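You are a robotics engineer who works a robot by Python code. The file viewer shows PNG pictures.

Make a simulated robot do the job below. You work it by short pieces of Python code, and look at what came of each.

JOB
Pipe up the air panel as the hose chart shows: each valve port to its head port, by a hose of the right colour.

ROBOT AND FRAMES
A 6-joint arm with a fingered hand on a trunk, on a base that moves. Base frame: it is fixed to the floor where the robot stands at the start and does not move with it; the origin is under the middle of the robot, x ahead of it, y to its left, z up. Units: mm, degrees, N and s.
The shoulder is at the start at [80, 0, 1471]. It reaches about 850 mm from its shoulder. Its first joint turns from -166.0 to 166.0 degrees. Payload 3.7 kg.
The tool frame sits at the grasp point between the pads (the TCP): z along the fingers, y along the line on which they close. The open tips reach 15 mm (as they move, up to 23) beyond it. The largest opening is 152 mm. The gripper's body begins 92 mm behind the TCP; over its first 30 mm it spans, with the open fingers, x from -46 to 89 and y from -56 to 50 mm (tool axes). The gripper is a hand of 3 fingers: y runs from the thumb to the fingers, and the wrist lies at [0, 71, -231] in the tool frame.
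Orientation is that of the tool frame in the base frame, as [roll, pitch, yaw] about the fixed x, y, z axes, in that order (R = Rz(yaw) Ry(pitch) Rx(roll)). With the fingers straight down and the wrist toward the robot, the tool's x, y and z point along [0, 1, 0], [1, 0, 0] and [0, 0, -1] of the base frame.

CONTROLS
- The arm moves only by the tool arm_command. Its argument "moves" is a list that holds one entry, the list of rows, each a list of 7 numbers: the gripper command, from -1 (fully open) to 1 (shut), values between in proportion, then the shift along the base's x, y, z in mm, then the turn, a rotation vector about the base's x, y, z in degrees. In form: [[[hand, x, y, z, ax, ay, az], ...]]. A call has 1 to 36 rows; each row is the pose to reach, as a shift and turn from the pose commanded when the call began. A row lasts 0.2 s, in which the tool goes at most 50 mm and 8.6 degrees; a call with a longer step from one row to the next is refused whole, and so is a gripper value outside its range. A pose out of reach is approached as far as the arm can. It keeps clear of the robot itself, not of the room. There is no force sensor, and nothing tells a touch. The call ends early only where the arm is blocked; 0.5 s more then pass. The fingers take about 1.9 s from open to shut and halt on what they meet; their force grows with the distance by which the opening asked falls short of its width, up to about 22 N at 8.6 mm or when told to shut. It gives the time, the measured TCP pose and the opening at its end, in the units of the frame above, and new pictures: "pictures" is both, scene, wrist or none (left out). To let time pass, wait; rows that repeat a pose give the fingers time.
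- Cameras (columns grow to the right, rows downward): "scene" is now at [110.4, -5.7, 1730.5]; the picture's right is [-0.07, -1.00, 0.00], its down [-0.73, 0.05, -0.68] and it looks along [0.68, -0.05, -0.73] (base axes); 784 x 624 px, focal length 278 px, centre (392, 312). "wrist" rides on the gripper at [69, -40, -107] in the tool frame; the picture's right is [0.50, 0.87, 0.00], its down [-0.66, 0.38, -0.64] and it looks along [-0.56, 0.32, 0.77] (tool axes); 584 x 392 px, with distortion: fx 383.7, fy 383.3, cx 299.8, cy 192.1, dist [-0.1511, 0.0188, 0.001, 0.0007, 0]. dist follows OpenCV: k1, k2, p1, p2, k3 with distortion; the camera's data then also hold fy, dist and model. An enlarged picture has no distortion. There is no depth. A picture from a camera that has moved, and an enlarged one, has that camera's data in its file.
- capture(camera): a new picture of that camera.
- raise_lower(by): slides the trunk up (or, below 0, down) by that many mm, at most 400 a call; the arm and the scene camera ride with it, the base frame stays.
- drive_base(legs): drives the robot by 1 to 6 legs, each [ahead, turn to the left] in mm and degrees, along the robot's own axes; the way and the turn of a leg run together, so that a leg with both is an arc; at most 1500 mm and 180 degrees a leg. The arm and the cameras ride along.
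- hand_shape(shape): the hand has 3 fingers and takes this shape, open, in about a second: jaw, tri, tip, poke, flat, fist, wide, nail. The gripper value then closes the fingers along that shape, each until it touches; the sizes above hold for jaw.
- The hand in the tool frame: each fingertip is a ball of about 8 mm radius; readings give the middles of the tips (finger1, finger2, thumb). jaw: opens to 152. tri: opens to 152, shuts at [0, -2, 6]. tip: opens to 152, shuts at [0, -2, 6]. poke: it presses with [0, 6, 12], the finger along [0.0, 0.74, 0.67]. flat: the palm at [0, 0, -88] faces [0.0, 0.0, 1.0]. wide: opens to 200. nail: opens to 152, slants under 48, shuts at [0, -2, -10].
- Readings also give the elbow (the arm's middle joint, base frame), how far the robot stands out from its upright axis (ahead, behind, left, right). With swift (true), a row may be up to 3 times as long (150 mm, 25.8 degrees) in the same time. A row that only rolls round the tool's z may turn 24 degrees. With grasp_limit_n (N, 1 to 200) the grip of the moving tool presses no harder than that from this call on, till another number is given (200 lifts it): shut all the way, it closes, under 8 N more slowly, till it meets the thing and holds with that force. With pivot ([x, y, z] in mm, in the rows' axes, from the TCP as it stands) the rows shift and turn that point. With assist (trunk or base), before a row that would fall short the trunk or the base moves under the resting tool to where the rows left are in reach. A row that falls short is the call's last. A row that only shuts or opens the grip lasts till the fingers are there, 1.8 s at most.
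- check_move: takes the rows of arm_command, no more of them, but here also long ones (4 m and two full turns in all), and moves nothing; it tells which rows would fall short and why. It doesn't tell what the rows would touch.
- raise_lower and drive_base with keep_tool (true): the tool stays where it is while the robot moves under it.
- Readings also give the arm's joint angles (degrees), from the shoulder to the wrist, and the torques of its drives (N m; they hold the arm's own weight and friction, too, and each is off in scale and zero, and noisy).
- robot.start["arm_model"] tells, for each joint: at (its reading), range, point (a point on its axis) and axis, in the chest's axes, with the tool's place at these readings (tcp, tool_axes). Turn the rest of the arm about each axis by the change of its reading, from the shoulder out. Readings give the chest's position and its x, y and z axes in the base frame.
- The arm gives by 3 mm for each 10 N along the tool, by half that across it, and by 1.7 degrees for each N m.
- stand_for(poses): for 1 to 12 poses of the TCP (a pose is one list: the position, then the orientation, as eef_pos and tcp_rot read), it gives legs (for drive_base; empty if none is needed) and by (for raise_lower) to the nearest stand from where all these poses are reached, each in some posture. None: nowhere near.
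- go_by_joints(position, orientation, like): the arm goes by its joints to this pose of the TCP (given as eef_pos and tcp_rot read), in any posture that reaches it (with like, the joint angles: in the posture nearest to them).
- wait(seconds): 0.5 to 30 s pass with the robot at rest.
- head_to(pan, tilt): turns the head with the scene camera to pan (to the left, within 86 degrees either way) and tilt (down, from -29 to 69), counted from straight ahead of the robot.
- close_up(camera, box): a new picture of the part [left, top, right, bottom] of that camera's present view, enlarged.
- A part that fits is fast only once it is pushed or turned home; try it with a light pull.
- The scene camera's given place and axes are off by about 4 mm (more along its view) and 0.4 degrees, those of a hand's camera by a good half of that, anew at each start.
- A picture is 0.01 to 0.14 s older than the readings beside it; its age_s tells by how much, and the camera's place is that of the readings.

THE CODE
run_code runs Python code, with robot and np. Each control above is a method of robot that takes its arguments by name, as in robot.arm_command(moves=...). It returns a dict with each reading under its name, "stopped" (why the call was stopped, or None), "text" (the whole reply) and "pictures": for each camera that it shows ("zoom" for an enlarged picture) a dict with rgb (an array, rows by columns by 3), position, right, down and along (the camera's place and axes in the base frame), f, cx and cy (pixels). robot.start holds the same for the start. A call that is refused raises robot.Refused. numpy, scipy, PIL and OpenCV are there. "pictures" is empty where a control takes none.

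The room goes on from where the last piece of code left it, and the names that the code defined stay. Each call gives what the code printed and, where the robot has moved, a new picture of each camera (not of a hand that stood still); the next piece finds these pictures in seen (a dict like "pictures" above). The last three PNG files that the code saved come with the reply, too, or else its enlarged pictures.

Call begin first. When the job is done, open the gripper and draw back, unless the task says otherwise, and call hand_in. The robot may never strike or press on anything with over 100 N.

Request:
begin()

```text
The code runs in /workdir/runs/start0.
t: 0.0
eef_pos: [329.7, -0.7, 798.0]
tcp_rot: [-180.0, 0.0, 90.0]
grip_width: 151.9
shape: jaw
fingertips: [[72.9, 42.7, 5.1], [-73.0, 42.2, 5.4], [-0.4, -84.2, 5.6]]
joint angles: [0.0, 7.6, 0.0, 65.7, 0.0, -113.3, 0.0]
joint torques: [-0.66, 7.07, 0.22, 4.35, 0.1, -0.69, -0.02]
elbow: [162.0, 0.4, 1137.9]
trunk travel left (down, up): [-832.0, 8.0]
robot x, y, heading: [-0.6, -2.0, 0.0]
stands out: [451.0, 268.0, 304.0, 304.0]
chest position: [0.2, -0.5, 1470.9]
chest axes: [[1.0, 0.0, 0.0], [0.0, 1.0, 0.0], [0.0, 0.0, 1.0]]
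head pan, tilt: [-4.1, 46.9]
at 0 s; pictures: scene, wrist
```

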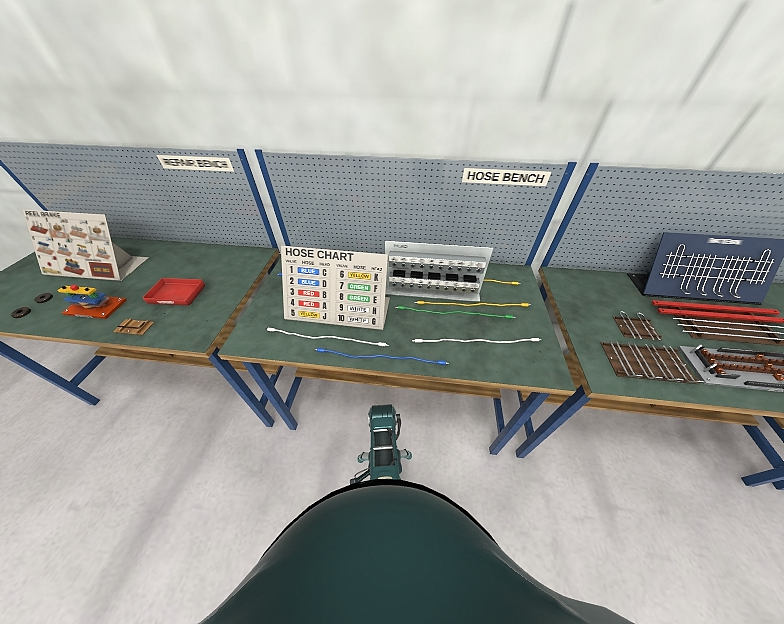

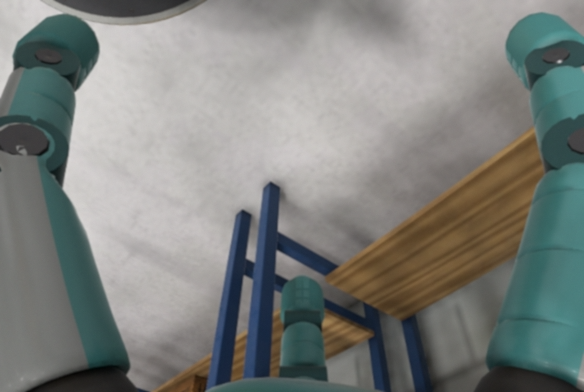

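```python
print(robot.start.keys())
for k,v in robot.start.items():
    if k not in ('pictures','text'): print(k,v)
from PIL import Image
def save(p,n):
    Image.fromarray(p['rgb']).save(n)
r=robot.close_up(camera='scene',box=[270,230,400,340]); save(r['pictures']['zoom'],'a.png')
r=robot.close_up(camera='scene',box=[375,225,505,325]); save(r['pictures']['zoom'],'b.png')
r=robot.close_up(camera='scene',box=[240,220,580,400]); save(r['pictures']['zoom'],'c.png')
print({k:v for k,v in r['pictures']['zoom'].items() if k!='rgb'}, r['pictures']['zoom']['rgb'].shape)
```

```text
dict_keys(['stopped', 'text', 't', 'eef_pos', 'tcp_rot', 'grip_width', 'shape', 'fingertips', 'joint angles', 'joint torques', 'elbow', 'trunk travel left (down, up)', 'robot x, y, heading', 'stands out', 'chest position', 'chest axes', 'head pan, tilt', 'pictures', 'arm_model'])
stopped None
t 0.0
eef_pos [329.7, -0.7, 798.0]
tcp_rot [-180.0, 0.0, 90.0]
grip_width 151.9
shape jaw
fingertips [[72.9, 42.7, 5.1], [-73.0, 42.2, 5.4], [-0.4, -84.2, 5.6]]
joint angles [0.0, 7.6, 0.0, 65.7, 0.0, -113.3, 0.0]
joint torques [-0.66, 7.07, 0.22, 4.35, 0.1, -0.69, -0.02]
elbow [162.0, 0.4, 1137.9]
trunk travel left (down, up) [-832.0, 8.0]
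robot x, y, heading [-0.6, -2.0, 0.0]
stands out [451.0, 268.0, 304.0, 304.0]
chest position [0.2, -0.5, 1470.9]
chest axes [[1.0, 0.0, 0.0], [0.0, 1.0, 0.0], [0.0, 0.0, 1.0]]
head pan, tilt [-4.1, 46.9]
arm_model {'at': [0.0, 7.6, 0.0, 65.67, 0.0, -113.27, 0.01], 'range': [[-164.0, 164.0], [-66.0, 124.0], [0.0, 0.0], [2.0, 147.0], [-164.0, 164.0], [-115.0, 55.0], [-172.0, 172.0]], 'point': [[80.0, 0.0, 98.3], [80.0, 0.0, 0.1], [93.5, 0.0, -101.4], [159.9, 0.0, -333.6], [230.0, 0.0, -391.3], [400.4, 0.0, -442.5], [355.4, 0.0, -496.1]], 'axis': [[0.0, 0.0, -1.0], [-0.0001, -1.0, 0.0], [0.0, 0.0, 0.0], [-0.0001, -1.0, 0.0], [0.9577, -0.0001, -0.2878], [-0.0001, -1.0, 0.0], [-0.6427, 0.0001, -0.7661]], 'slides': [False, False, False, False, False, False, False], 'tcp': [329.7, 0.0, -673.1], 'tool_axes': [[0.0003, 1.0, -0.0001], [1.0, -0.0003, 0.0001], [0.0001, -0.0001, -1.0]]}
{'position': array([ 110.4,   -5.7, 1730.5]), 'right': array([-0.071 , -0.9975,  0.    ]), 'down': array([-0.7289,  0.0519, -0.6826]), 'along': array([ 0.6809, -0.0484, -0.7308]), 'f': 642.0, 'cx': 350.5, 'cy': 316.6, 'age_s': 0.05} (624, 784, 3)
at 0 s; pictures: a.png, b.png, c.png
```

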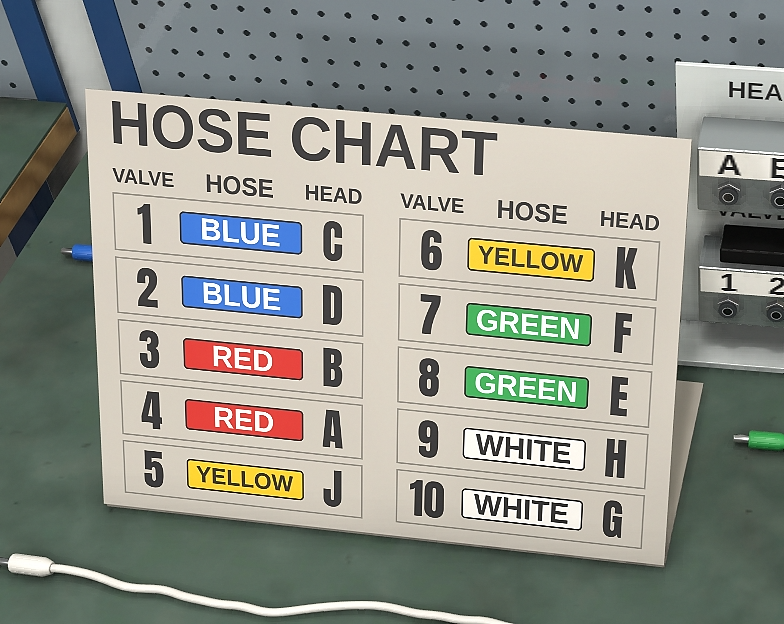

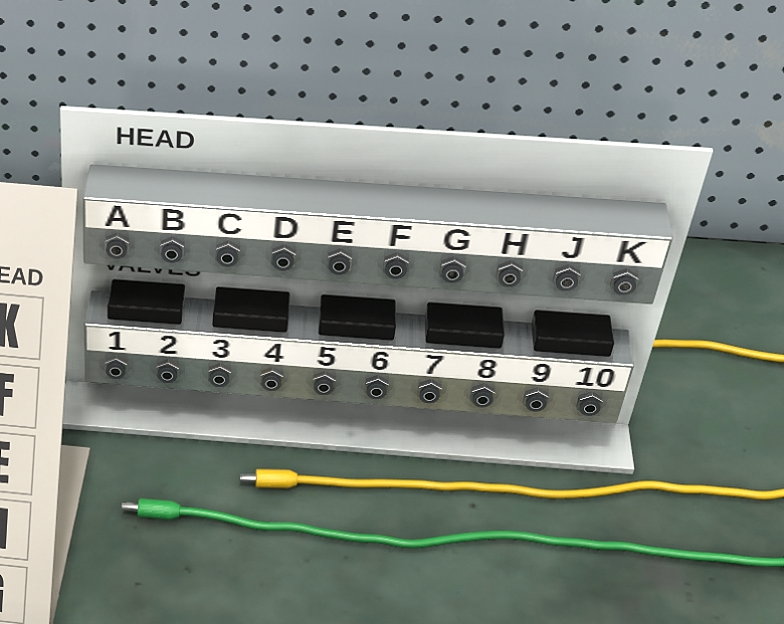

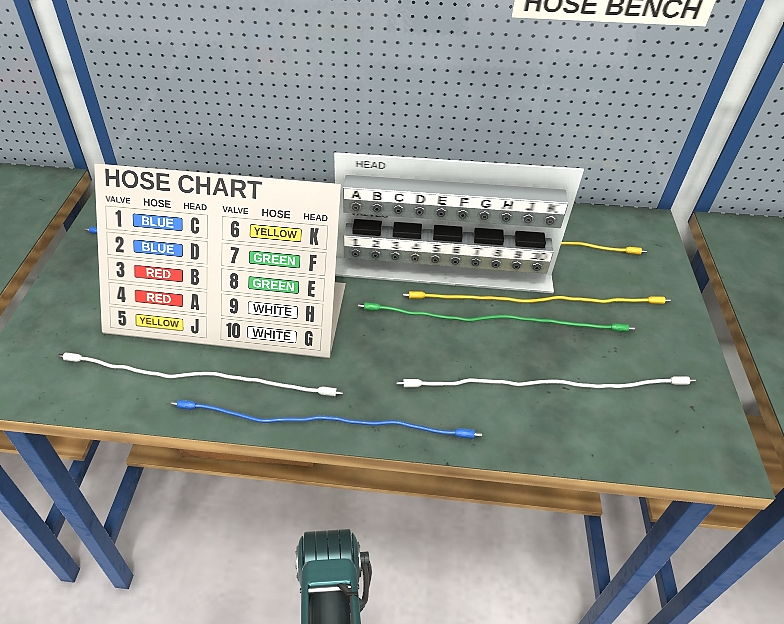

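```python
import cv2, pickle
from scipy.spatial.transform import Rotation as Rot
np.set_printoptions(precision=2,suppress=True,linewidth=160)
P={}
def zoom(cam,box,name):
    r=robot.close_up(camera=cam,box=[int(b) for b in box]); p=r['pictures']['zoom']; P[name]=p; save(p,name+'.png'); return p
def ray(p,u,v):
    if 'dist' in p and p.get('dist') is not None and np.any(p['dist']):
        K=np.array([[p.get('fx',p['f']),0,p['cx']],[0,p.get('fy',p['f']),p['cy']],[0,0,1]],float)
        x,y=cv2.undistortPoints(np.array([[[u,v]]],float),K,np.array(p['dist'],float))[0,0]
    else:
        x=(u-p['cx'])/p['f']; y=(v-p['cy'])/p['f']
    d=np.array(p['along'])+x*np.array(p['right'])+y*np.array(p['down'])
    return np.array(p['position'],float),d/np.linalg.norm(d)
def onz(p,u,v,z):
    o,d=ray(p,u,v); return o+d*(z-o[2])/d[2]
def onplane(p,u,v,p0,n):
    o,d=ray(p,u,v); return o+d*np.dot(np.array(p0)-o,n)/np.dot(d,n)
def tri(obs):
    A=np.zeros((3,3));b=np.zeros(3);rs=[]
    for p,u,v in obs:
        o,d=ray(p,u,v);M=np.eye(3)-np.outer(d,d);A+=M;b+=M@o;rs.append((o,M))
    X=np.linalg.solve(A,b)
    return X,[float(np.linalg.norm(M@(X-o))) for o,M in rs]
def proj(p,X):
    X=np.array(X,float)-p['position']; z=X@p['along']; x=X@p['right']/z; y=X@p['down']/z
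    if 'dist' in p and p.get('dist') is not None and np.any(p['dist']):
        k1,k2,p1,p2,k3=p['dist']; r2=x*x+y*y; c=1+k1*r2+k2*r2*r2+k3*r2**3
        x,y=x*c+2*p1*x*y+p2*(r2+2*x*x), y*c+p1*(r2+2*y*y)+2*p2*x*y
        return np.array([p['cx']+p['f']*x,p['cy']+p.get('fy',p['f'])*y])
    return np.array([p['cx']+p['f']*x,p['cy']+p['f']*y])
zoom('scene',[375,225,505,325],'p0'); zoom('scene',[240,220,580,400],'t0')
print({k:v for k,v in robot.start['pictures']['wrist'].items() if k!='rgb'})
r=robot.raise_lower(by=-350); print(r['text'])
r=robot.head_to(pan=-4,tilt=30); P['s1']=r['pictures']['scene']
```

```text
{'position': array([290.3,  69.3, 903.7]), 'right': array([ 0.87,  0.5 , -0.  ]), 'down': array([ 0.38, -0.66,  0.64]), 'along': array([ 0.32, -0.56, -0.76]), 'f': 383.7, 'cx': 299.8, 'cy': 192.1, 'fy': 383.3, 'dist': array([-0.15,  0.02,  0.  ,  0.  ,  0.  ]), 'model': 'radial', 'age_s': 0.039}
t: 4.7
eef_pos: [330.2, 0.0, 447.4]
tcp_rot: [-180.0, 0.0, 90.0]
grip_width: 151.9
shape: jaw
fingertips: [[72.9, 42.7, 5.1], [-73.0, 42.2, 5.4], [-0.4, -84.2, 5.6]]
joint angles: [0.1, 7.8, 0.0, 65.0, -0.1, -112.8, -0.1]
joint torques: [-0.5, 7.68, 0.16, 4.05, 0.09, -0.57, 0.02]
elbow: [160.8, -2.9, 789.9]
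trunk travel left (down, up): [-482.0, 358.0]
robot x, y, heading: [-0.6, -2.0, 0.0]
stands out: [451.0, 268.0, 304.0, 304.0]
chest position: [-0.6, 0.5, 1122.6]
chest axes: [[1.0, 0.0, 0.0], [0.0, 1.0, 0.0], [0.0, 0.0, 1.0]]
head pan, tilt: [-4.1, 47.0]
at 6 s; pictures: scene, wrist, p0.png, t0.png
```

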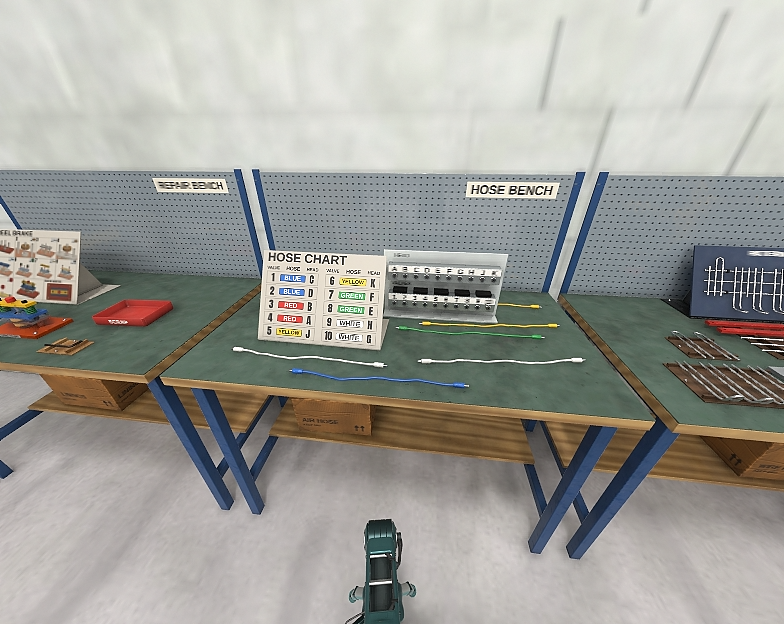

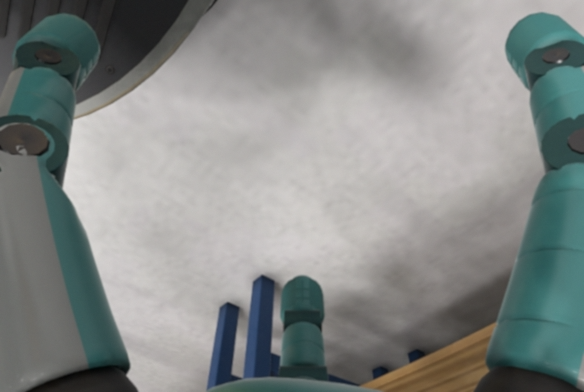

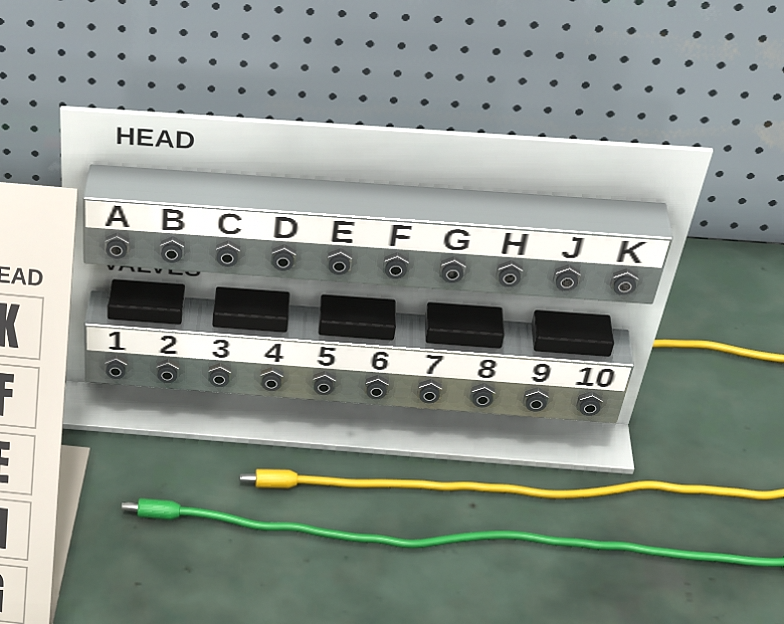

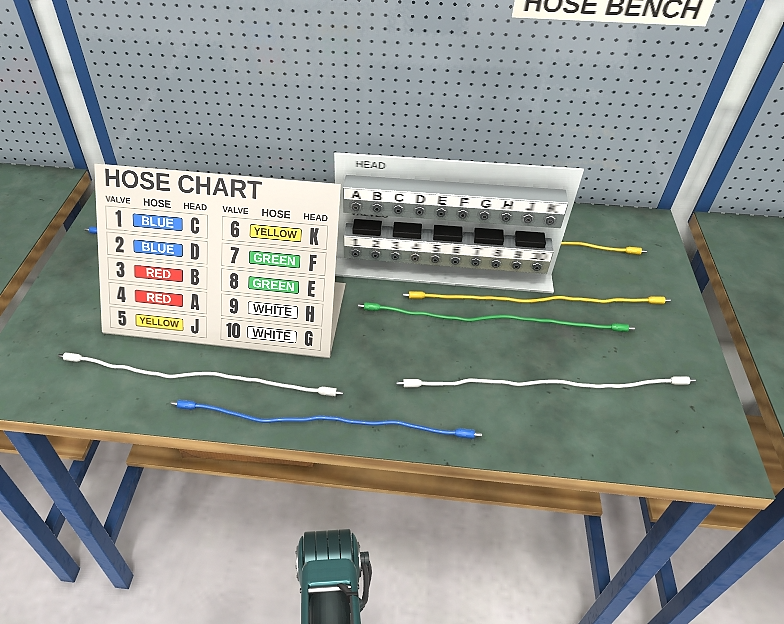

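```python
zoom('scene',[380,235,510,338],'p1'); zoom('scene',[220,220,600,420],'t1'); zoom('scene',[250,370,430,470],'sh1')
```

```text
at 6 s; pictures: p1.png, t1.png, sh1.png
```

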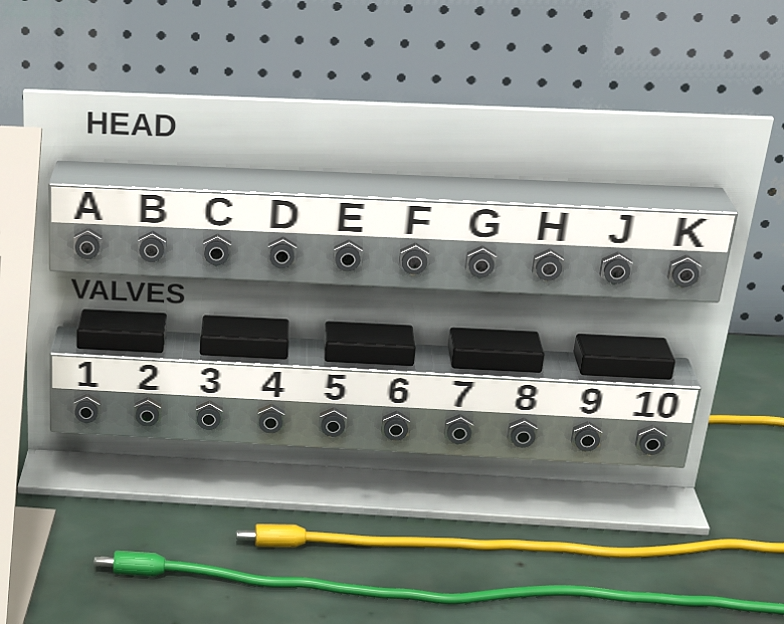

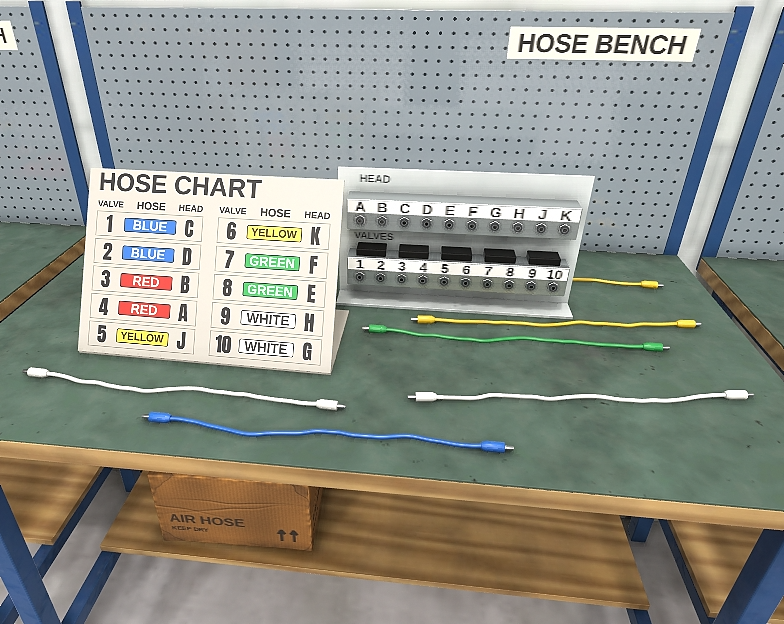

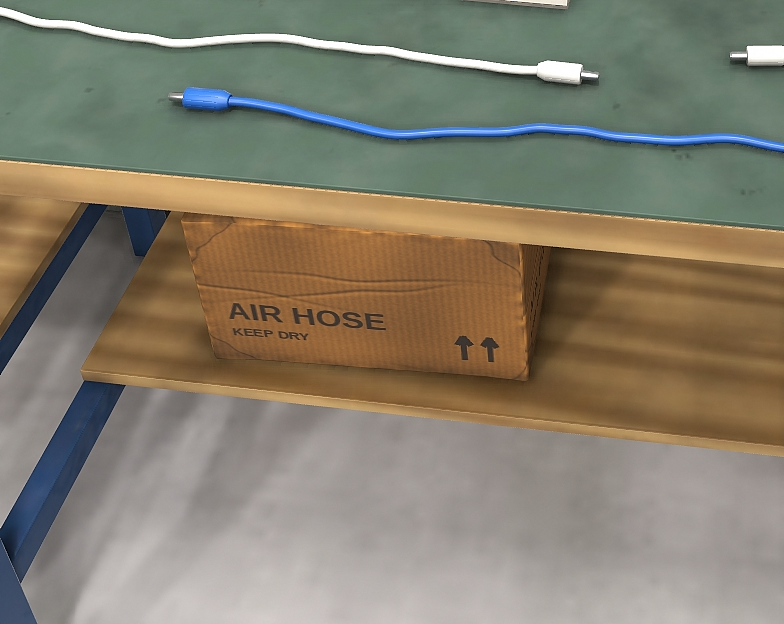

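```python
def T(n,*o):
    X,e=tri([(P[a],u,v) for a,u,v in o]); print(n,X,np.round(e,1)); return X
top0=[(116,250),(171,254),(227,258),(283,261),(339,265),(396,269),(452,273),(510,278),(567,282),(624,285)]
bot0=[(115,371),(167,375),(219,379),(271,383),(324,387),(376,391),(429,395),(482,399),(536,403),(590,407)]
top1=[(87,247),(151,250),(217,254),(282,257),(347,260),(414,263),(481,266),(549,269),(617,272),(685,275)]
bot1=[(86,412),(147,416),(208,419),(270,423),(333,427),(396,430),(459,434),(523,437),(587,441),(652,444)]
for i in range(10): T('top%d'%i,('p0',*top0[i]),('p1',*top1[i]))
for i in range(10): T('bot%d'%i,('p0',*bot0[i]),('p1',*bot1[i]))
T('panel TL',('p0',61,107),('p1',24,90));T('panel TR',('p0',712,149),('p1',773,117));T('foot R',('p0',634,471),('p1',709,532))
T('y tip',('p0',241,479),('p1',238,537));T('y body front',('p0',256,478),('p1',256,536));T('y body back',('p0',298,479),('p1',306,537))
T('g tip',('p0',123,507),('p1',96,563))
T('chart TL',('t0',95,164),('t1',91,168));T('chart TR',('t0',339,184),('t1',344,180));T('chart BL',('t0',102,333),('t1',79,351));T('chart BR',('t0',330,357),('t1',331,374));T('chart foot',('t0',345,284),('t1',349,310))
for n,a,b in [('w1L',(71,357),(37,372)),('w1R',(328,391),(327,404)),('w2L',(412,383),(425,397)),('w2R',(681,380),(737,394)),('bL',(186,404),(159,417)),('bR',(464,433),(493,446)),('gL',(371,306),(377,328)),('gR',(621,327),(654,347)),('yL',(416,295),(426,319)),('yR',(657,300),(686,323)),('y2R',(634,250),(650,284))]:
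    T(n,('t0',*a),('t1',*b))
T('table BR',('t0',670,209),('t1',677,256))
```

```text
top0 [1028.94  -79.9  1028.12] [0.3 0.3]
top1 [1022.04 -116.72 1028.02] [0.4 0.4]
top2 [1016.84 -154.52 1026.57] [0.3 0.3]
top3 [1012.39 -192.05 1025.43] [0.5 0.5]
top4 [1005.65 -229.   1025.28] [0.7 0.7]
top5 [ 998.8  -266.61 1025.17] [0.8 0.8]
top6 [ 991.77 -303.59 1025.2 ] [0.6 0.6]
top7 [ 982.82 -340.61 1026.02] [0.9 0.9]
top8 [ 975.94 -377.67 1026.  ] [0.8 0.8]
top9 [ 971.29 -415.45 1025.01] [0.7 0.7]
bot0 [1028.64  -79.76  919.21] [0.3 0.3]
bot1 [1022.96 -117.06  918.04] [0.5 0.5]
bot2 [1015.36 -153.92  918.61] [0.8 0.8]
bot3 [1009.69 -191.21  917.45] [0.7 0.7]
bot4 [1004.02 -229.07  916.28] [0.8 0.8]
bot5 [ 996.21 -265.78  917.06] [0.5 0.5]
bot6 [ 990.61 -303.33  915.87] [0.7 0.7]
bot7 [ 982.89 -340.22  916.62] [0.6 0.6]
bot8 [ 977.48 -378.2   915.31] [0.8 0.8]
bot9 [ 969.98 -415.33  915.94] [0.9 0.9]
panel TL [1087.7   -46.99 1104.01] [0.3 0.3]
panel TR [1009.84 -466.86 1103.37] [0.6 0.6]
foot R [ 961.5  -458.56  857.01] [1.1 1.1]
y tip [ 967.45 -167.42  863.02] [0.5 0.5]
y body front [ 967.58 -178.42  863.15] [0.6 0.6]
y body back [ 964.82 -208.7   862.78] [0.8 0.8]
g tip [945.1  -79.41 863.11] [0.4 0.4]
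chart TL [1056.27  354.72 1121.06] [0. 0.]
chart TR [ 973.27  -49.38 1119.29] [0.9 0.9]
chart BL [907.99 385.02 865.88] [1.2 1.2]
chart BR [827.58 -20.23 859.77] [0.4 0.4]
chart foot [1000.88  -58.39  867.76] [0. 0.]
w1L [852.16 427.16 868.97] [0.5 0.5]
w1R [747.06 -12.57 869.54] [1. 1.]
w2L [ 757.16 -154.32  865.1 ] [1.1 1.1]
w2R [ 732.78 -609.74  863.55] [1. 1.]
bL [738.07 218.93 868.38] [0.4 0.4]
bR [ 651.04 -222.75  868.9 ] [0.1 0.1]
gL [ 938.33 -102.7   868.  ] [0.2 0.2]
gR [ 860.87 -554.06  860.01] [0.8 0.8]
yL [ 961.54 -191.09  867.54] [0.2 0.2]
yR [ 919.42 -642.84  865.03] [1.5 1.5]
y2R [1064.76 -655.24  862.33] [0.8 0.8]
table BR [1211.36 -798.93  846.78] [0.4 0.4]
at 6 s; pictures: none, as the robot has not moved
```

```python
r=robot.raise_lower(by=350)
S={}
def upd(r):
    S.update({k:v for k,v in r.items() if k not in('pictures',)}); return r
upd(r)
for sh in ['jaw','tri','tip','nail']:
    r=robot.hand_shape(shape=sh); print(sh,r['grip_width'],r['fingertips'])
    for g in [0,0.4,0.6,0.7,0.8,0.9,1.0]:
        r=robot.arm_command(moves=[[[g,0,0,0,0,0,0]]*2]); print('  ',g,r['grip_width'],r['fingertips'])
upd(r); print(r['text'])
```

```text
jaw 151.9 [[72.9, 42.7, 5.1], [-73.0, 42.2, 5.4], [-0.4, -84.2, 5.6]]
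   0 75.8 [[38.7, 22.9, 5.7], [-39.2, 23.4, 5.8], [-0.5, -46.5, 6.4]]
   0.4 45.1 [[25.7, 15.0, 6.3], [-25.6, 14.6, 5.5], [0.3, -30.0, 5.8]]
   0.6 30.5 [[18.9, 11.3, 6.6], [-19.7, 11.5, 5.7], [-0.4, -22.5, 5.6]]
   0.7 22.8 [[16.2, 9.5, 6.1], [-16.2, 8.6, 6.0], [0.9, -19.4, 6.4]]
   0.8 15.5 [[12.9, 7.4, 5.3], [-13.0, 6.7, 5.1], [0.5, -14.9, 6.6]]
   0.9 8.8 [[7.7, 5.0, 5.3], [-7.9, 4.9, 4.9], [0.1, -10.2, 4.9]]
   1.0 0.0 [[5.5, 2.8, 6.2], [-5.8, 3.1, 6.2], [-1.0, -6.2, 6.1]]
tri 138.6 [[66.8, 38.9, 7.9], [-67.6, 38.8, 8.3], [0.2, -79.6, 7.2]]
   0 75.3 [[40.1, 22.7, 5.6], [-39.5, 22.7, 6.1], [-0.1, -45.9, 5.9]]
   0.4 44.9 [[25.8, 14.8, 6.5], [-26.1, 15.0, 6.7], [0.3, -30.9, 6.3]]
   0.6 29.6 [[20.0, 11.3, 6.3], [-19.9, 11.7, 5.6], [0.6, -22.6, 6.1]]
   0.7 22.7 [[16.8, 8.6, 3.9], [-15.7, 8.6, 5.6], [-0.1, -19.8, 6.6]]
   0.8 16.9 [[13.4, 8.5, 5.5], [-13.0, 8.2, 5.7], [0.4, -15.5, 5.9]]
   0.9 8.2 [[10.1, 6.0, 5.8], [-9.6, 6.0, 6.2], [-0.1, -11.6, 5.8]]
   1.0 0.3 [[6.0, 2.7, 5.9], [-6.2, 3.1, 6.0], [-0.3, -6.4, 6.3]]
tip 141.3 [[67.6, 39.4, 8.9], [-68.2, 39.8, 9.1], [-0.1, -80.1, 8.2]]
   0 76.0 [[40.5, 22.4, 5.8], [-40.3, 23.1, 5.8], [0.6, -47.3, 6.2]]
   0.4 45.8 [[25.5, 15.2, 6.1], [-26.1, 15.2, 6.1], [0.1, -31.1, 6.0]]
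   0.6 31.3 [[18.4, 10.2, 5.4], [-18.9, 11.1, 5.8], [-0.5, -22.9, 6.4]]
   0.7 21.1 [[16.5, 9.3, 6.3], [-15.9, 9.1, 6.8], [-0.5, -19.8, 5.8]]
   0.8 14.3 [[11.8, 6.9, 6.1], [-11.8, 8.2, 5.6], [0.0, -15.1, 5.7]]
   0.9 7.4 [[10.2, 6.0, 5.9], [-10.0, 5.9, 6.2], [0.1, -12.0, 6.5]]
   1.0 0.0 [[6.0, 2.8, 5.0], [-5.9, 3.2, 5.4], [0.6, -5.5, 4.8]]
nail 142.2 [[68.7, 40.2, 6.9], [-68.6, 40.2, 8.1], [0.2, -80.5, 7.8]]
   0 71.3 [[35.7, 20.7, 6.4], [-35.8, 21.2, 5.9], [-0.3, -45.6, 6.1]]
   0.4 47.0 [[27.3, 15.0, -10.0], [-27.1, 14.5, -9.7], [-0.1, -31.3, -10.4]]
   0.6 28.9 [[19.9, 11.4, -10.6], [-20.7, 10.2, -9.2], [0.0, -24.1, -10.4]]
   0.7 21.7 [[17.0, 9.6, -9.6], [-17.2, 10.1, -10.7], [0.0, -19.0, -10.3]]
   0.8 15.1 [[11.1, 6.2, -11.7], [-11.0, 6.7, -11.4], [0.3, -15.0, -11.1]]
   0.9 8.1 [[10.5, 6.0, -10.8], [-9.9, 6.3, -10.1], [0.7, -11.7, -9.9]]
   1.0 0.1 [[6.9, 4.5, -10.8], [-6.4, 2.6, -10.9], [0.3, -6.3, -10.3]]
t: 52.3
eef_pos: [330.5, 1.2, 797.3]
tcp_rot: [-180.0, 0.0, 90.0]
grip_width: 0.1
shape: nail
fingertips: [[6.9, 4.5, -10.8], [-6.4, 2.6, -10.9], [0.3, -6.3, -10.3]]
joint angles: [0.0, 7.6, 0.0, 65.8, 0.0, -113.4, 0.1]
joint torques: [-0.76, 7.02, 0.17, 4.48, 0.07, -0.68, 0.01]
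elbow: [160.8, -0.0, 1139.0]
joints allow a turn about the tool's z of: [170.0, -170.0]
trunk travel left (down, up): [-832.0, 8.0]
robot x, y, heading: [-0.6, -2.0, 0.0]
stands out: [451.0, 268.0, 304.0, 304.0]
chest position: [0.3, -1.1, 1471.4]
chest axes: [[1.0, 0.0, 0.0], [0.0, 1.0, 0.0], [0.0, 0.0, 1.0]]
head pan, tilt: [-4.1, 30.1]
at 52 s; pictures: scene, wrist
```

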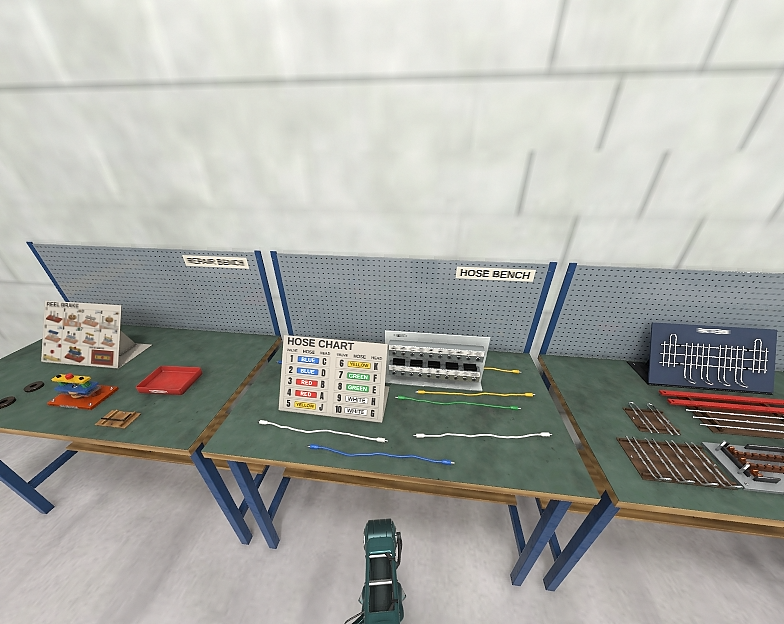

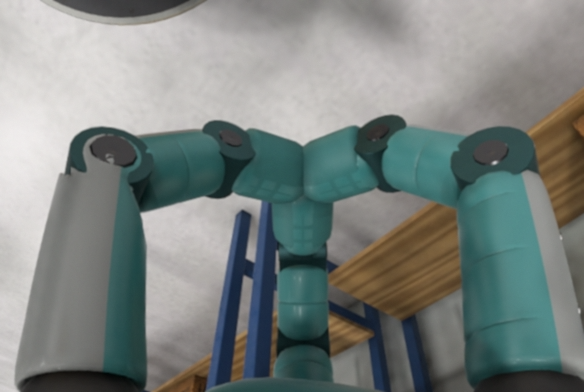

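```python
import time
AM=robot.start['arm_model']
JI=[0,1,3,4,5,6]
q0=np.array(AM['at']); JR=np.array(AM['range'])
def orth(M):
    U,_,V=np.linalg.svd(M); return U@V
R0=orth(np.array(AM['tool_axes']).T); p0=np.array(AM['tcp'])
def fk(q,full=False):
    R=np.eye(3);t=np.zeros(3);pts=[]
    for i in JI:
        a=np.array(AM['axis'][i]);a=a/np.linalg.norm(a);c=np.array(AM['point'][i])
        pts.append((R@c+t,R@a))
        Ri=Rot.from_rotvec(a*np.radians(q[i]-q0[i])).as_matrix()
        t=R@(c-Ri@c)+t;R=R@Ri
    if full: return R@p0+t,R@R0,pts
    return R@p0+t,R@R0
def ik_local(p,R,q,iters=60):
    q=np.array(q,float)
    for _ in range(iters):
        pp,RR,pts=fk(q,True)
        e=np.r_[p-pp,200*Rot.from_matrix(R@RR.T).as_rotvec()]
        if np.linalg.norm(e)<0.05: break
        J=np.array([np.r_[np.cross(a,pp-c),200*a] for c,a in pts]).T
        dq=np.linalg.solve(J.T@J+25*np.eye(6),J.T@e)
        m=np.abs(dq).max()
        if m>0.35: dq*=0.35/m
        q[JI]+=np.degrees(dq); q=np.clip(q,JR[:,0],JR[:,1])
    return q,np.linalg.norm(e)
def chest():
    return np.array(S['chest position']),orth(np.array(S['chest axes']).T)
def ik(p,R,q=None,ch=None):
    c,C=ch or chest()
    return ik_local(C.T@(np.array(p)-c),C.T@R,S['joint angles'] if q is None else q)
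def pose():
    return np.array(S['eef_pos'],float),Rot.from_euler('xyz',S['tcp_rot'],degrees=True).as_matrix()
def eul(R): return [float(x) for x in Rot.from_matrix(R).as_euler('xyz',degrees=True)]
for nm,pts in [('front',[(0,421),(400,462),(776,499)]),('right',[(670,209),(776,499)]),('left',[(95,180),(0,330)]),('back',[(590,205),(670,209)])]:
    print(nm,[onz(P['t0'],u,v,855) for u,v in pts])
s0=robot.start['pictures']['scene']
print([onz(s0,u,v,855) for u,v in [(219,355),(575,392),(282,249),(531,268)]])
print('legs',[onz(P['s1'],u,v,0) for u,v in [(256,514),(537,553)]])
print('peg top',tri([(s0,257,149),(P['s1'],254,169)]),tri([(s0,576,162),(P['s1'],584,172)]))
print('shelf',tri([(P['t0'],601,515),(P['t1'],649,609)]),tri([(P['t0'],128,465),(P['t1'],101,549)]))
```

```text
front [array([735.59, 519.13, 855.  ]), array([ 615.04, -117.99,  855.  ]), array([ 514.43, -663.48,  855.  ])]
right [array([1200.85, -791.89,  855.  ]), array([ 514.43, -663.48,  855.  ])]
left [array([1402.57,  498.97,  855.  ]), array([938.19, 578.64, 855.  ])]
back [array([1227.57, -620.04,  855.  ]), array([1200.85, -791.89,  855.  ])]
[array([751.6 , 600.98, 855.  ]), array([ 511.6 , -656.62,  855.  ]), array([1437.93,  501.65,  855.  ]), array([1179.48, -785.23,  855.  ])]
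legs [array([788.99, 556.81,  -0.  ]), array([ 564.71, -625.99,    0.  ])]
peg top (array([1445.89,  468.44, 1343.21]), [0.6195215957909865, 0.6195215957910347]) (array([1214.56, -795.24, 1340.37]), [1.2981410622125298, 1.2981410622125868])
shelf (array([ 797.34, -681.56,  219.77]), [0.6125696269456449, 0.6125696269456616]) (array([1000.3 ,  507.84,  257.24]), [0.8562875259941378, 0.8562875259941102])
at 52 s; pictures: none, as the robot has not moved
```

```python
CMD={'p':None,'R':None,'g':1.0}
def sync():
    CMD['p'],CMD['R']=pose()
def brief(r):
    print('t',r.get('t'),'stop',r['stopped'],'pos',r['eef_pos'],'rot',r['tcp_rot'],'w',r['grip_width'],'q',r['joint angles'])
def rows_to(wps,v=40,w=7,g=None):
    # wps: list of (p,R); returns absolute poses
    out=[];p,R=CMD['p'],CMD['R']
    for wp in wps:
        p1,R1=wp[0],wp[1]; vv=wp[2] if len(wp)>2 else v
        p1=np.array(p1,float); R1=R if R1 is None else R1
        rv=Rot.from_matrix(R1@R.T).as_rotvec()
        n=max(1,int(np.ceil(max(np.linalg.norm(p1-p)/vv,np.degrees(np.linalg.norm(rv))/w)-1e-9)))
        for k in range(1,n+1):
            out.append((p+(p1-p)*k/n,Rot.from_rotvec(rv*k/n).as_matrix()@R))
        p,R=p1,R1
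    return out
def rel(poses,g):
    return [[float(g)]+[float(x) for x in p-CMD['p']]+[float(x) for x in np.degrees(Rot.from_matrix(R@CMD['R'].T).as_rotvec())] for p,R in poses]
def run(poses,g=None,quiet=False,**kw):
    if g is not None: CMD['g']=g
    r=None
    while poses:
        n=0
        for p,R in poses[:36]:
            if np.degrees(Rot.from_matrix(R@CMD['R'].T).magnitude())>170: break
            n+=1
        ch,poses=poses[:n],poses[n:]
        r=upd(robot.arm_command(moves=[rel(ch,CMD['g'])],**kw))
        CMD['p'],CMD['R']=ch[-1]
        pp,RR=pose(); ep=np.linalg.norm(pp-CMD['p']); er=np.degrees(Rot.from_matrix(RR@CMD['R'].T).magnitude())
        if r['stopped'] or ep>12 or er>5:
            print('!! stopped/off',r['stopped'],ep,er); print(r['text']); sync(); raise RuntimeError('move ended short')
    if not quiet: brief(r)
    return r
def go(p,R=None,v=40,w=7,g=None,**kw): return run(rows_to([(p,R)],v,w),g,**kw)
def path(wps,v=40,w=7,g=None,**kw): return run(rows_to(wps,v,w),g,**kw)
def grip(g,**kw): return run([(CMD['p'],CMD['R'])]*2,g,**kw)
def simq(poses,q=None,ch=None):
    q=S['joint angles'] if q is None else q; out=[]
    for p,R in poses:
        q,e=ik(p,R,q,ch); out.append((q,e))
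    return out
def Rz(a): return Rot.from_euler('z',a,degrees=True).as_matrix()
def Ry(a): return Rot.from_euler('y',a,degrees=True).as_matrix()
def Rx(a): return Rot.from_euler('x',a,degrees=True).as_matrix()
RD=np.array([[0,1,0],[1,0,0],[0,0,-1]],float).T
upd(robot.hand_shape(shape='tri')); sync(); CMD['g']=-0.8
ps=rows_to([((400,0,1000),RD),((420,0,1050),Rz(-120)@RD)])
for q,e in simq(ps)[::3]: print(q,round(e,1))
print(robot.check_move(moves=[rel(ps,-0.8)])['text'])
```

```text
[  -0.36    7.55    0.     73.65    0.26 -115.      0.41] 33.9
[  -0.2    11.96    0.    101.03    0.27 -115.      0.38] 207.7
[  20.78   24.46    0.    120.68   53.18 -115.     41.89] 400.5
[  12.96   21.79    0.    109.84   43.99 -115.     53.87] 277.6
[  11.81   19.46    0.    105.43   48.35 -115.     72.48] 186.3
[  11.8    16.38    0.    107.51   50.74 -115.     89.36] 116.0
[  11.99   13.18    0.    112.07   49.61 -115.    104.63] 55.1
[  11.86   10.39    0.    117.48   45.13 -115.    119.51] 1.8
would fall short: row 1, 2, 3, 4, 5, 6, 7, 8, 9, 10, 11, 12, 13, 14, 15, 16, 17, 18, 19, 20, 21, 22, 23, 24 (row 1: joint 5 at its end (1 is at the shoulder); short by 28.0 mm and 0.0 degrees; another posture of the arm reaches the last pose; with assist the robot looks for a place from which the rows are in reach)
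fingertips at the last pose, as now bent (base frame): [[461.0, -74.0, 1045.0], [335.0, -1.0, 1044.0], [461.0, 71.0, 1044.0]]
at 53 s; pictures: scene, wrist
```

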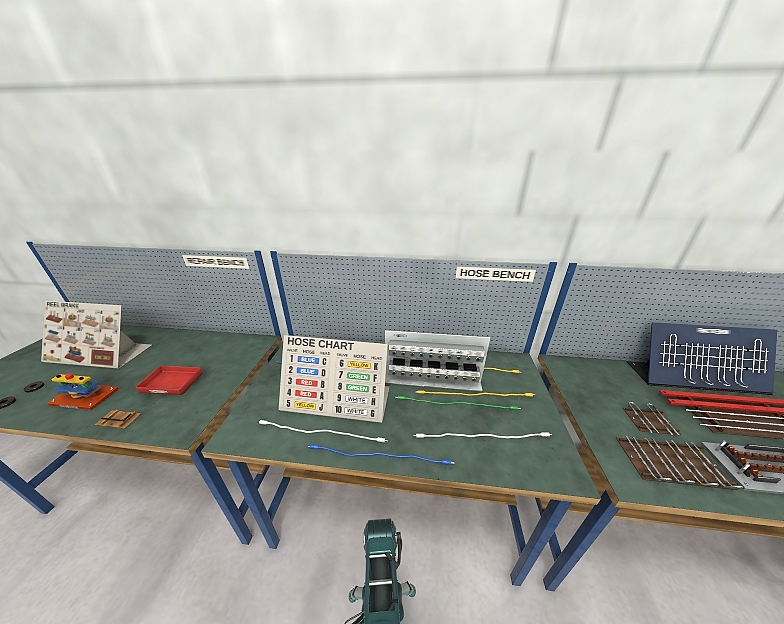

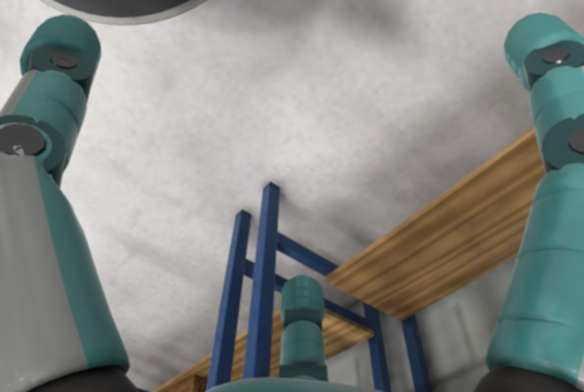

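```python
def fkw(q,ch=None):
    c,C=ch or chest(); p,R=fk(q); return C@p+c,C@R
def jposes(qs,q=None,v=40,w=7):
    q=np.array(S['joint angles'] if q is None else q,float); out=[]
    pa,Ra=fkw(q); dp=CMD['p']-pa; dR=Rot.from_matrix(CMD['R']@Ra.T).as_rotvec()
    last=(CMD['p'],CMD['R']); dense=[]
    for j,q1 in enumerate(qs):
        q1=np.array(q1,float); n=max(2,int(np.abs(q1-q).max()*3))
        for k in range(1,n+1):
            p,R=fkw(q+(q1-q)*k/n); f=(1-k/n) if j==0 else 0
            dense.append((p+dp*f,Rot.from_rotvec(dR*f).as_matrix()@R,q+(q1-q)*k/n))
        q=q1
    lq=np.array(S['joint angles'],float); prev=None
    for d in dense:
        if prev is not None and (np.linalg.norm(d[0]-last[0])>v or np.degrees(Rot.from_matrix(d[1]@last[1].T).magnitude())>w or np.abs(d[2]-lq).max()>10):
            out.append(prev[:2]); last=prev[:2]; lq=prev[2]
        prev=d
    out.append(prev[:2]); return out
def goq(*qs,v=40,w=7,g=None,**kw): return run(jposes(qs,v=v,w=w),g,**kw)
q,e=ik((380,0,950),Rz(-120)@RD@Rot.from_rotvec(np.radians(25)*np.array([0.5,-0.866,0])).as_matrix(),[10,10,0,100,45,-100,120]); print(q,e)
print(fkw(q)[1])
ps=jposes([q]); print(len(ps),[p for p,R in ps][::3])
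print(robot.check_move(moves=[rel(ps,-0.8)])['text'])
```

```text
[  24.46    7.31    0.     91.76   57.14 -105.24  116.97] 0.001315958421390963
[[ 0.83 -0.52 -0.21]
 [-0.43 -0.83  0.37]
 [-0.37 -0.21 -0.91]]
19 [array([339.39,  -2.09, 801.04]), array([359.95, -12.87, 814.99]), array([371.88, -21.85, 832.12]), array([377.29, -25.85, 852.68]), array([378.89, -22.84, 878.42]), array([379.33, -12.74, 911.98]), array([380.,  -0., 950.])]
every row is in reach
fingertips at the last pose, as now bent (base frame): [[416.0, -65.0, 910.0], [296.0, -2.0, 962.0], [422.0, 71.0, 962.0]]
at 53 s; pictures: scene, wrist
```

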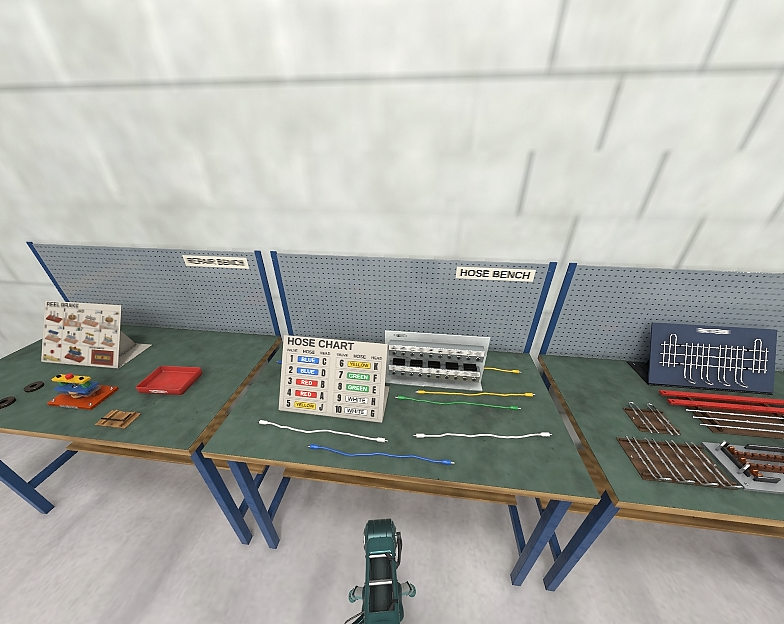

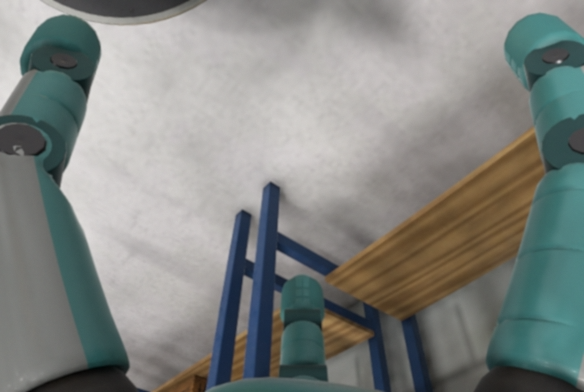

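```python
q,e=ik((380,0,850),Rz(-120)@RD@Rot.from_rotvec(np.radians(-20)*np.array([0.5,0.866,0])).as_matrix(),[10,10,0,100,45,-100,120]); print(q,e)
if e>1:
    q[5]=max(q[5],-112)
print(fkw(q))
goq(q,g=-1)
print(S['stands out'])
```

```text
[  9.87  10.05   0.    73.83  33.75 -88.14 113.86] 0.006474431339623123
(array([379.99,  -0.  , 850.  ]), array([[ 0.81, -0.47, -0.34],
       [-0.5 , -0.87, -0.  ],
       [-0.3 ,  0.17, -0.94]]))
t 57.6 stop None pos [378.4, -1.1, 851.3] rot [169.6, 17.5, -31.6] w 151.5 q [10.3, 10.1, 0.0, 74.0, 33.8, -88.7, 113.8]
[525.0, 268.0, 304.0, 304.0]
at 58 s; pictures: scene, wrist
```

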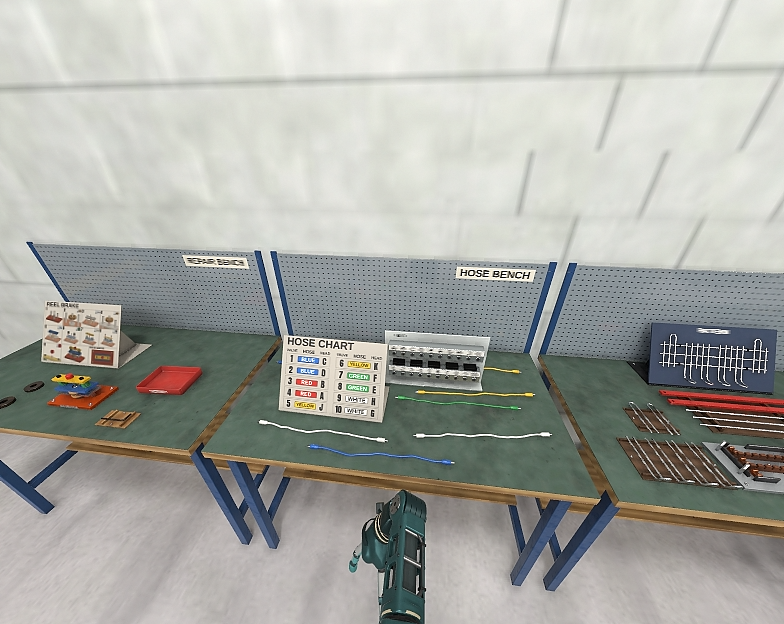

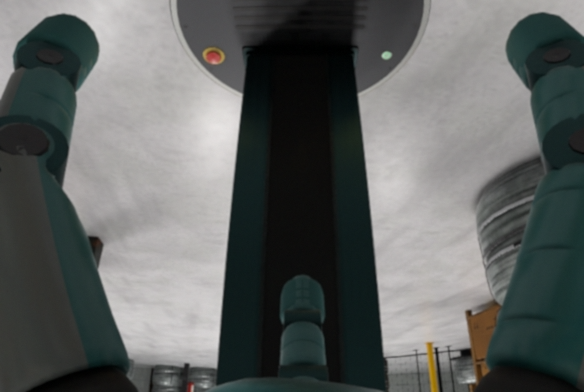

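```python
for q in [[0,30,0,120,0,-100,0],[0,40,0,120,0,-110,0],[0,50,0,110,0,-110,0],[0,20,0,140,0,-110,0],[0,70,0,100,0,-110,0]]:
    p,R,pts=fk(np.array(q,float),True); c,C=chest()
    print(q,p+c,'z',R[:,2],'elbow',pts[2][0]+c,'wrist',pts[4][0]+c)
ps=jposes([[0,20,0,140,0,-110,0]]); print([p for p,R in ps][::2])
```

```text
[0, 30, 0, 120, 0, -100, 0] [ 672.93   -1.02 1331.81] z [ 1. -0.  0.] elbow [ 281.13   -1.01 1193.43] wrist [ 442.33   -1.   1402.51]
[0, 40, 0, 120, 0, -110, 0] [ 679.41   -1.02 1395.76] z [ 1. -0.  0.] elbow [ 326.37   -1.02 1232.56] wrist [ 448.81   -1.   1466.46]
[0, 50, 0, 110, 0, -110, 0] [ 717.16   -1.02 1442.15] z [ 1. -0.  0.] elbow [ 364.12   -1.02 1278.95] wrist [ 486.56   -1.01 1512.85]
[0, 20, 0, 140, 0, -110, 0] [ 582.83   -1.01 1325.94] z [ 1. -0.  0.] elbow [ 229.79   -1.01 1162.74] wrist [ 352.23   -1.   1396.64]
[0, 70, 0, 100, 0, -110, 0] [ 732.18   -1.02 1609.73] z [ 0.98 -0.    0.17] elbow [ 412.84   -1.03 1387.71] wrist [ 492.81   -1.01 1639.31]
[array([398.25,  -9.1 , 858.9 ]), array([437.58, -26.22, 882.94]), array([475.59, -39.55, 913.34]), array([510.76, -48.85, 949.42]), array([542.77, -54.18, 991.73]), array([ 569.93,  -55.31, 1039.37]), array([ 590.18,  -52.43, 1089.33]), array([ 603.66,  -45.65, 1143.29]), array([ 608.78,  -35.61, 1197.66]), array([ 605.27,  -23.15, 1250.41]), array([ 592.96,   -8.91, 1300.87]), array([ 582.85,   -1.01, 1326.  ])]
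at 58 s; pictures: none, as the robot has not moved
```

```python
goq([0,20,0,140,0,-110,0],g=0.5)
TH=-10.4
RT=Rz(TH)
def W(u,v,z): return RT@np.array([u,v,z],float)
def UV(p): return RT.T@np.array(p,float)
def wrap(a): return (a+180)%360-180
def after_base(r):
    upd(r); sync(); x,y,h=S['robot x, y, heading']; print('base uv',UV([x,y,0])[:2],'hd',round(h-TH,1),'stop',r['stopped'],'chest z',S['chest position'][2],'out',S['stands out']); return r
def drive_to(u,v,hd=0,back=None):
    x,y,h=S['robot x, y, heading']; t=W(u,v,0); d=t[:2]-[x,y]; L=np.linalg.norm(d); a=np.degrees(np.arctan2(d[1],d[0]))
    if back is None: back=abs(wrap(a-h))>90
    if back: a=wrap(a+180); L=-L
    legs=[]
    if abs(L)>8: legs=[[0,float(wrap(a-h))],[float(L),0]]
    else: a=h
    legs.append([0,float(wrap(TH+hd-a))])
    legs=[l for l in legs if abs(l[0])>0 or abs(l[1])>0.5]
    print(legs)
    return after_base(robot.drive_base(legs=legs))
drive_to(480,130,0)
r=upd(robot.head_to(pan=0,tilt=50)); P['s2']=r['pictures']['scene']
```

```text
t 62.5 stop None pos [582.4, -1.4, 1327.0] rot [90.1, 0.2, 89.9] w 39.0 q [0.4, 20.4, 0.0, 140.3, 0.2, -110.7, -0.3]
[[0, 4.977632278375182], [498.06015556335103, 0], [0, -15.377632278375188]]
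base uv [468.77 131.99] hd 0.3 stop None chest z 1470.3 out [600.0, 268.0, 304.0, 304.0]
at 68 s; pictures: scene, wrist
```

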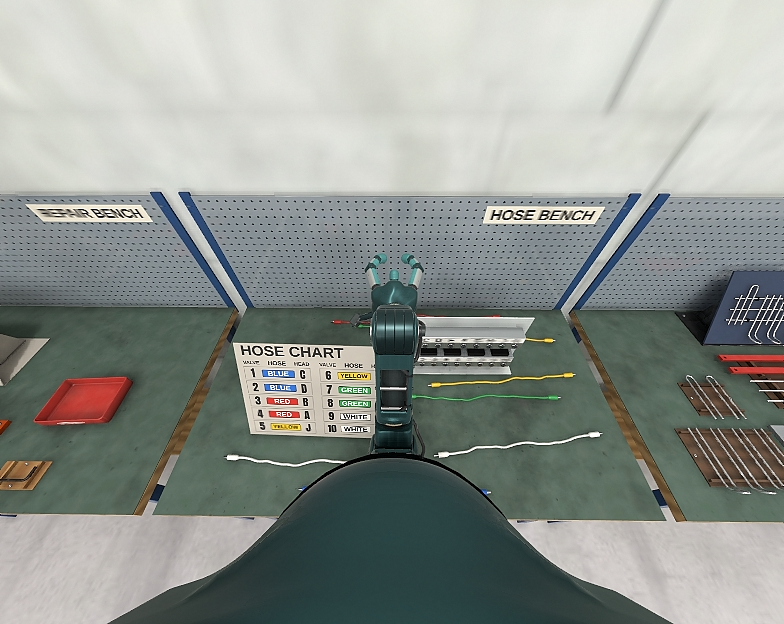

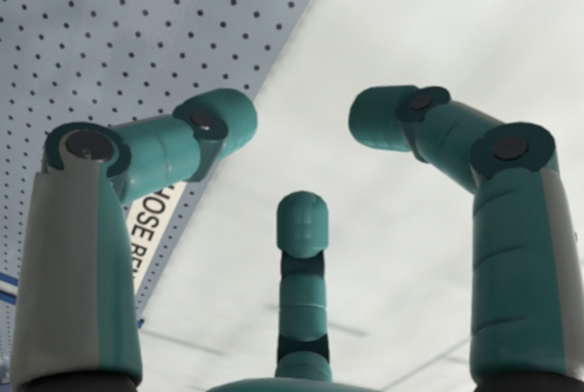

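```python
def tocam_tool(p,pr=None):
    pp,RR=pr or pose(); d=dict(p); d['position']=RR.T@(np.array(p['position'])-pp)
    for k in('right','down','along'): d[k]=RR.T@np.array(p[k])
    return d
wt=tocam_tool(seen['wrist']); print({k:v for k,v in wt.items() if k!='rgb'})
print(S['fingertips'])
for nm,uv,x in [('j2',(88,145),10),('j3',(202,120),8),('tip',(235,115),0),('tipend',(257,118),0),('outer prox',(38,200),0),('outer base',(14,370),0),('inner base',(140,360),0)]:
    print(nm,onplane(wt,*uv,(x,0,0),(1,0,0)))
zoom('scene',[340,235,450,330],'h1')
```

```text
{'position': array([  68.92,  -39.47, -107.42]), 'right': array([ 0.5 ,  0.87, -0.  ]), 'down': array([-0.66,  0.38, -0.64]), 'along': array([-0.56,  0.32,  0.77]), 'f': 383.7, 'cx': 299.8, 'cy': 192.1, 'fy': 383.3, 'dist': array([-0.15,  0.02,  0.  ,  0.  ,  0.  ]), 'model': 'radial', 'age_s': 0.053}
[[24.0, 13.5, 6.3], [-24.6, 14.6, 5.8], [-0.1, -26.9, 5.5]]
j2 [ 10.   -57.49 -41.8 ]
j3 [  8.   -36.88 -10.77]
tip [  0.   -26.49  14.23]
tipend [  0.   -18.2   19.35]
outer prox [  0.   -62.28 -52.44]
outer base [  0.   -50.8  -85.85]
inner base [  0.   -32.13 -77.85]
at 68 s; pictures: h1.png
```

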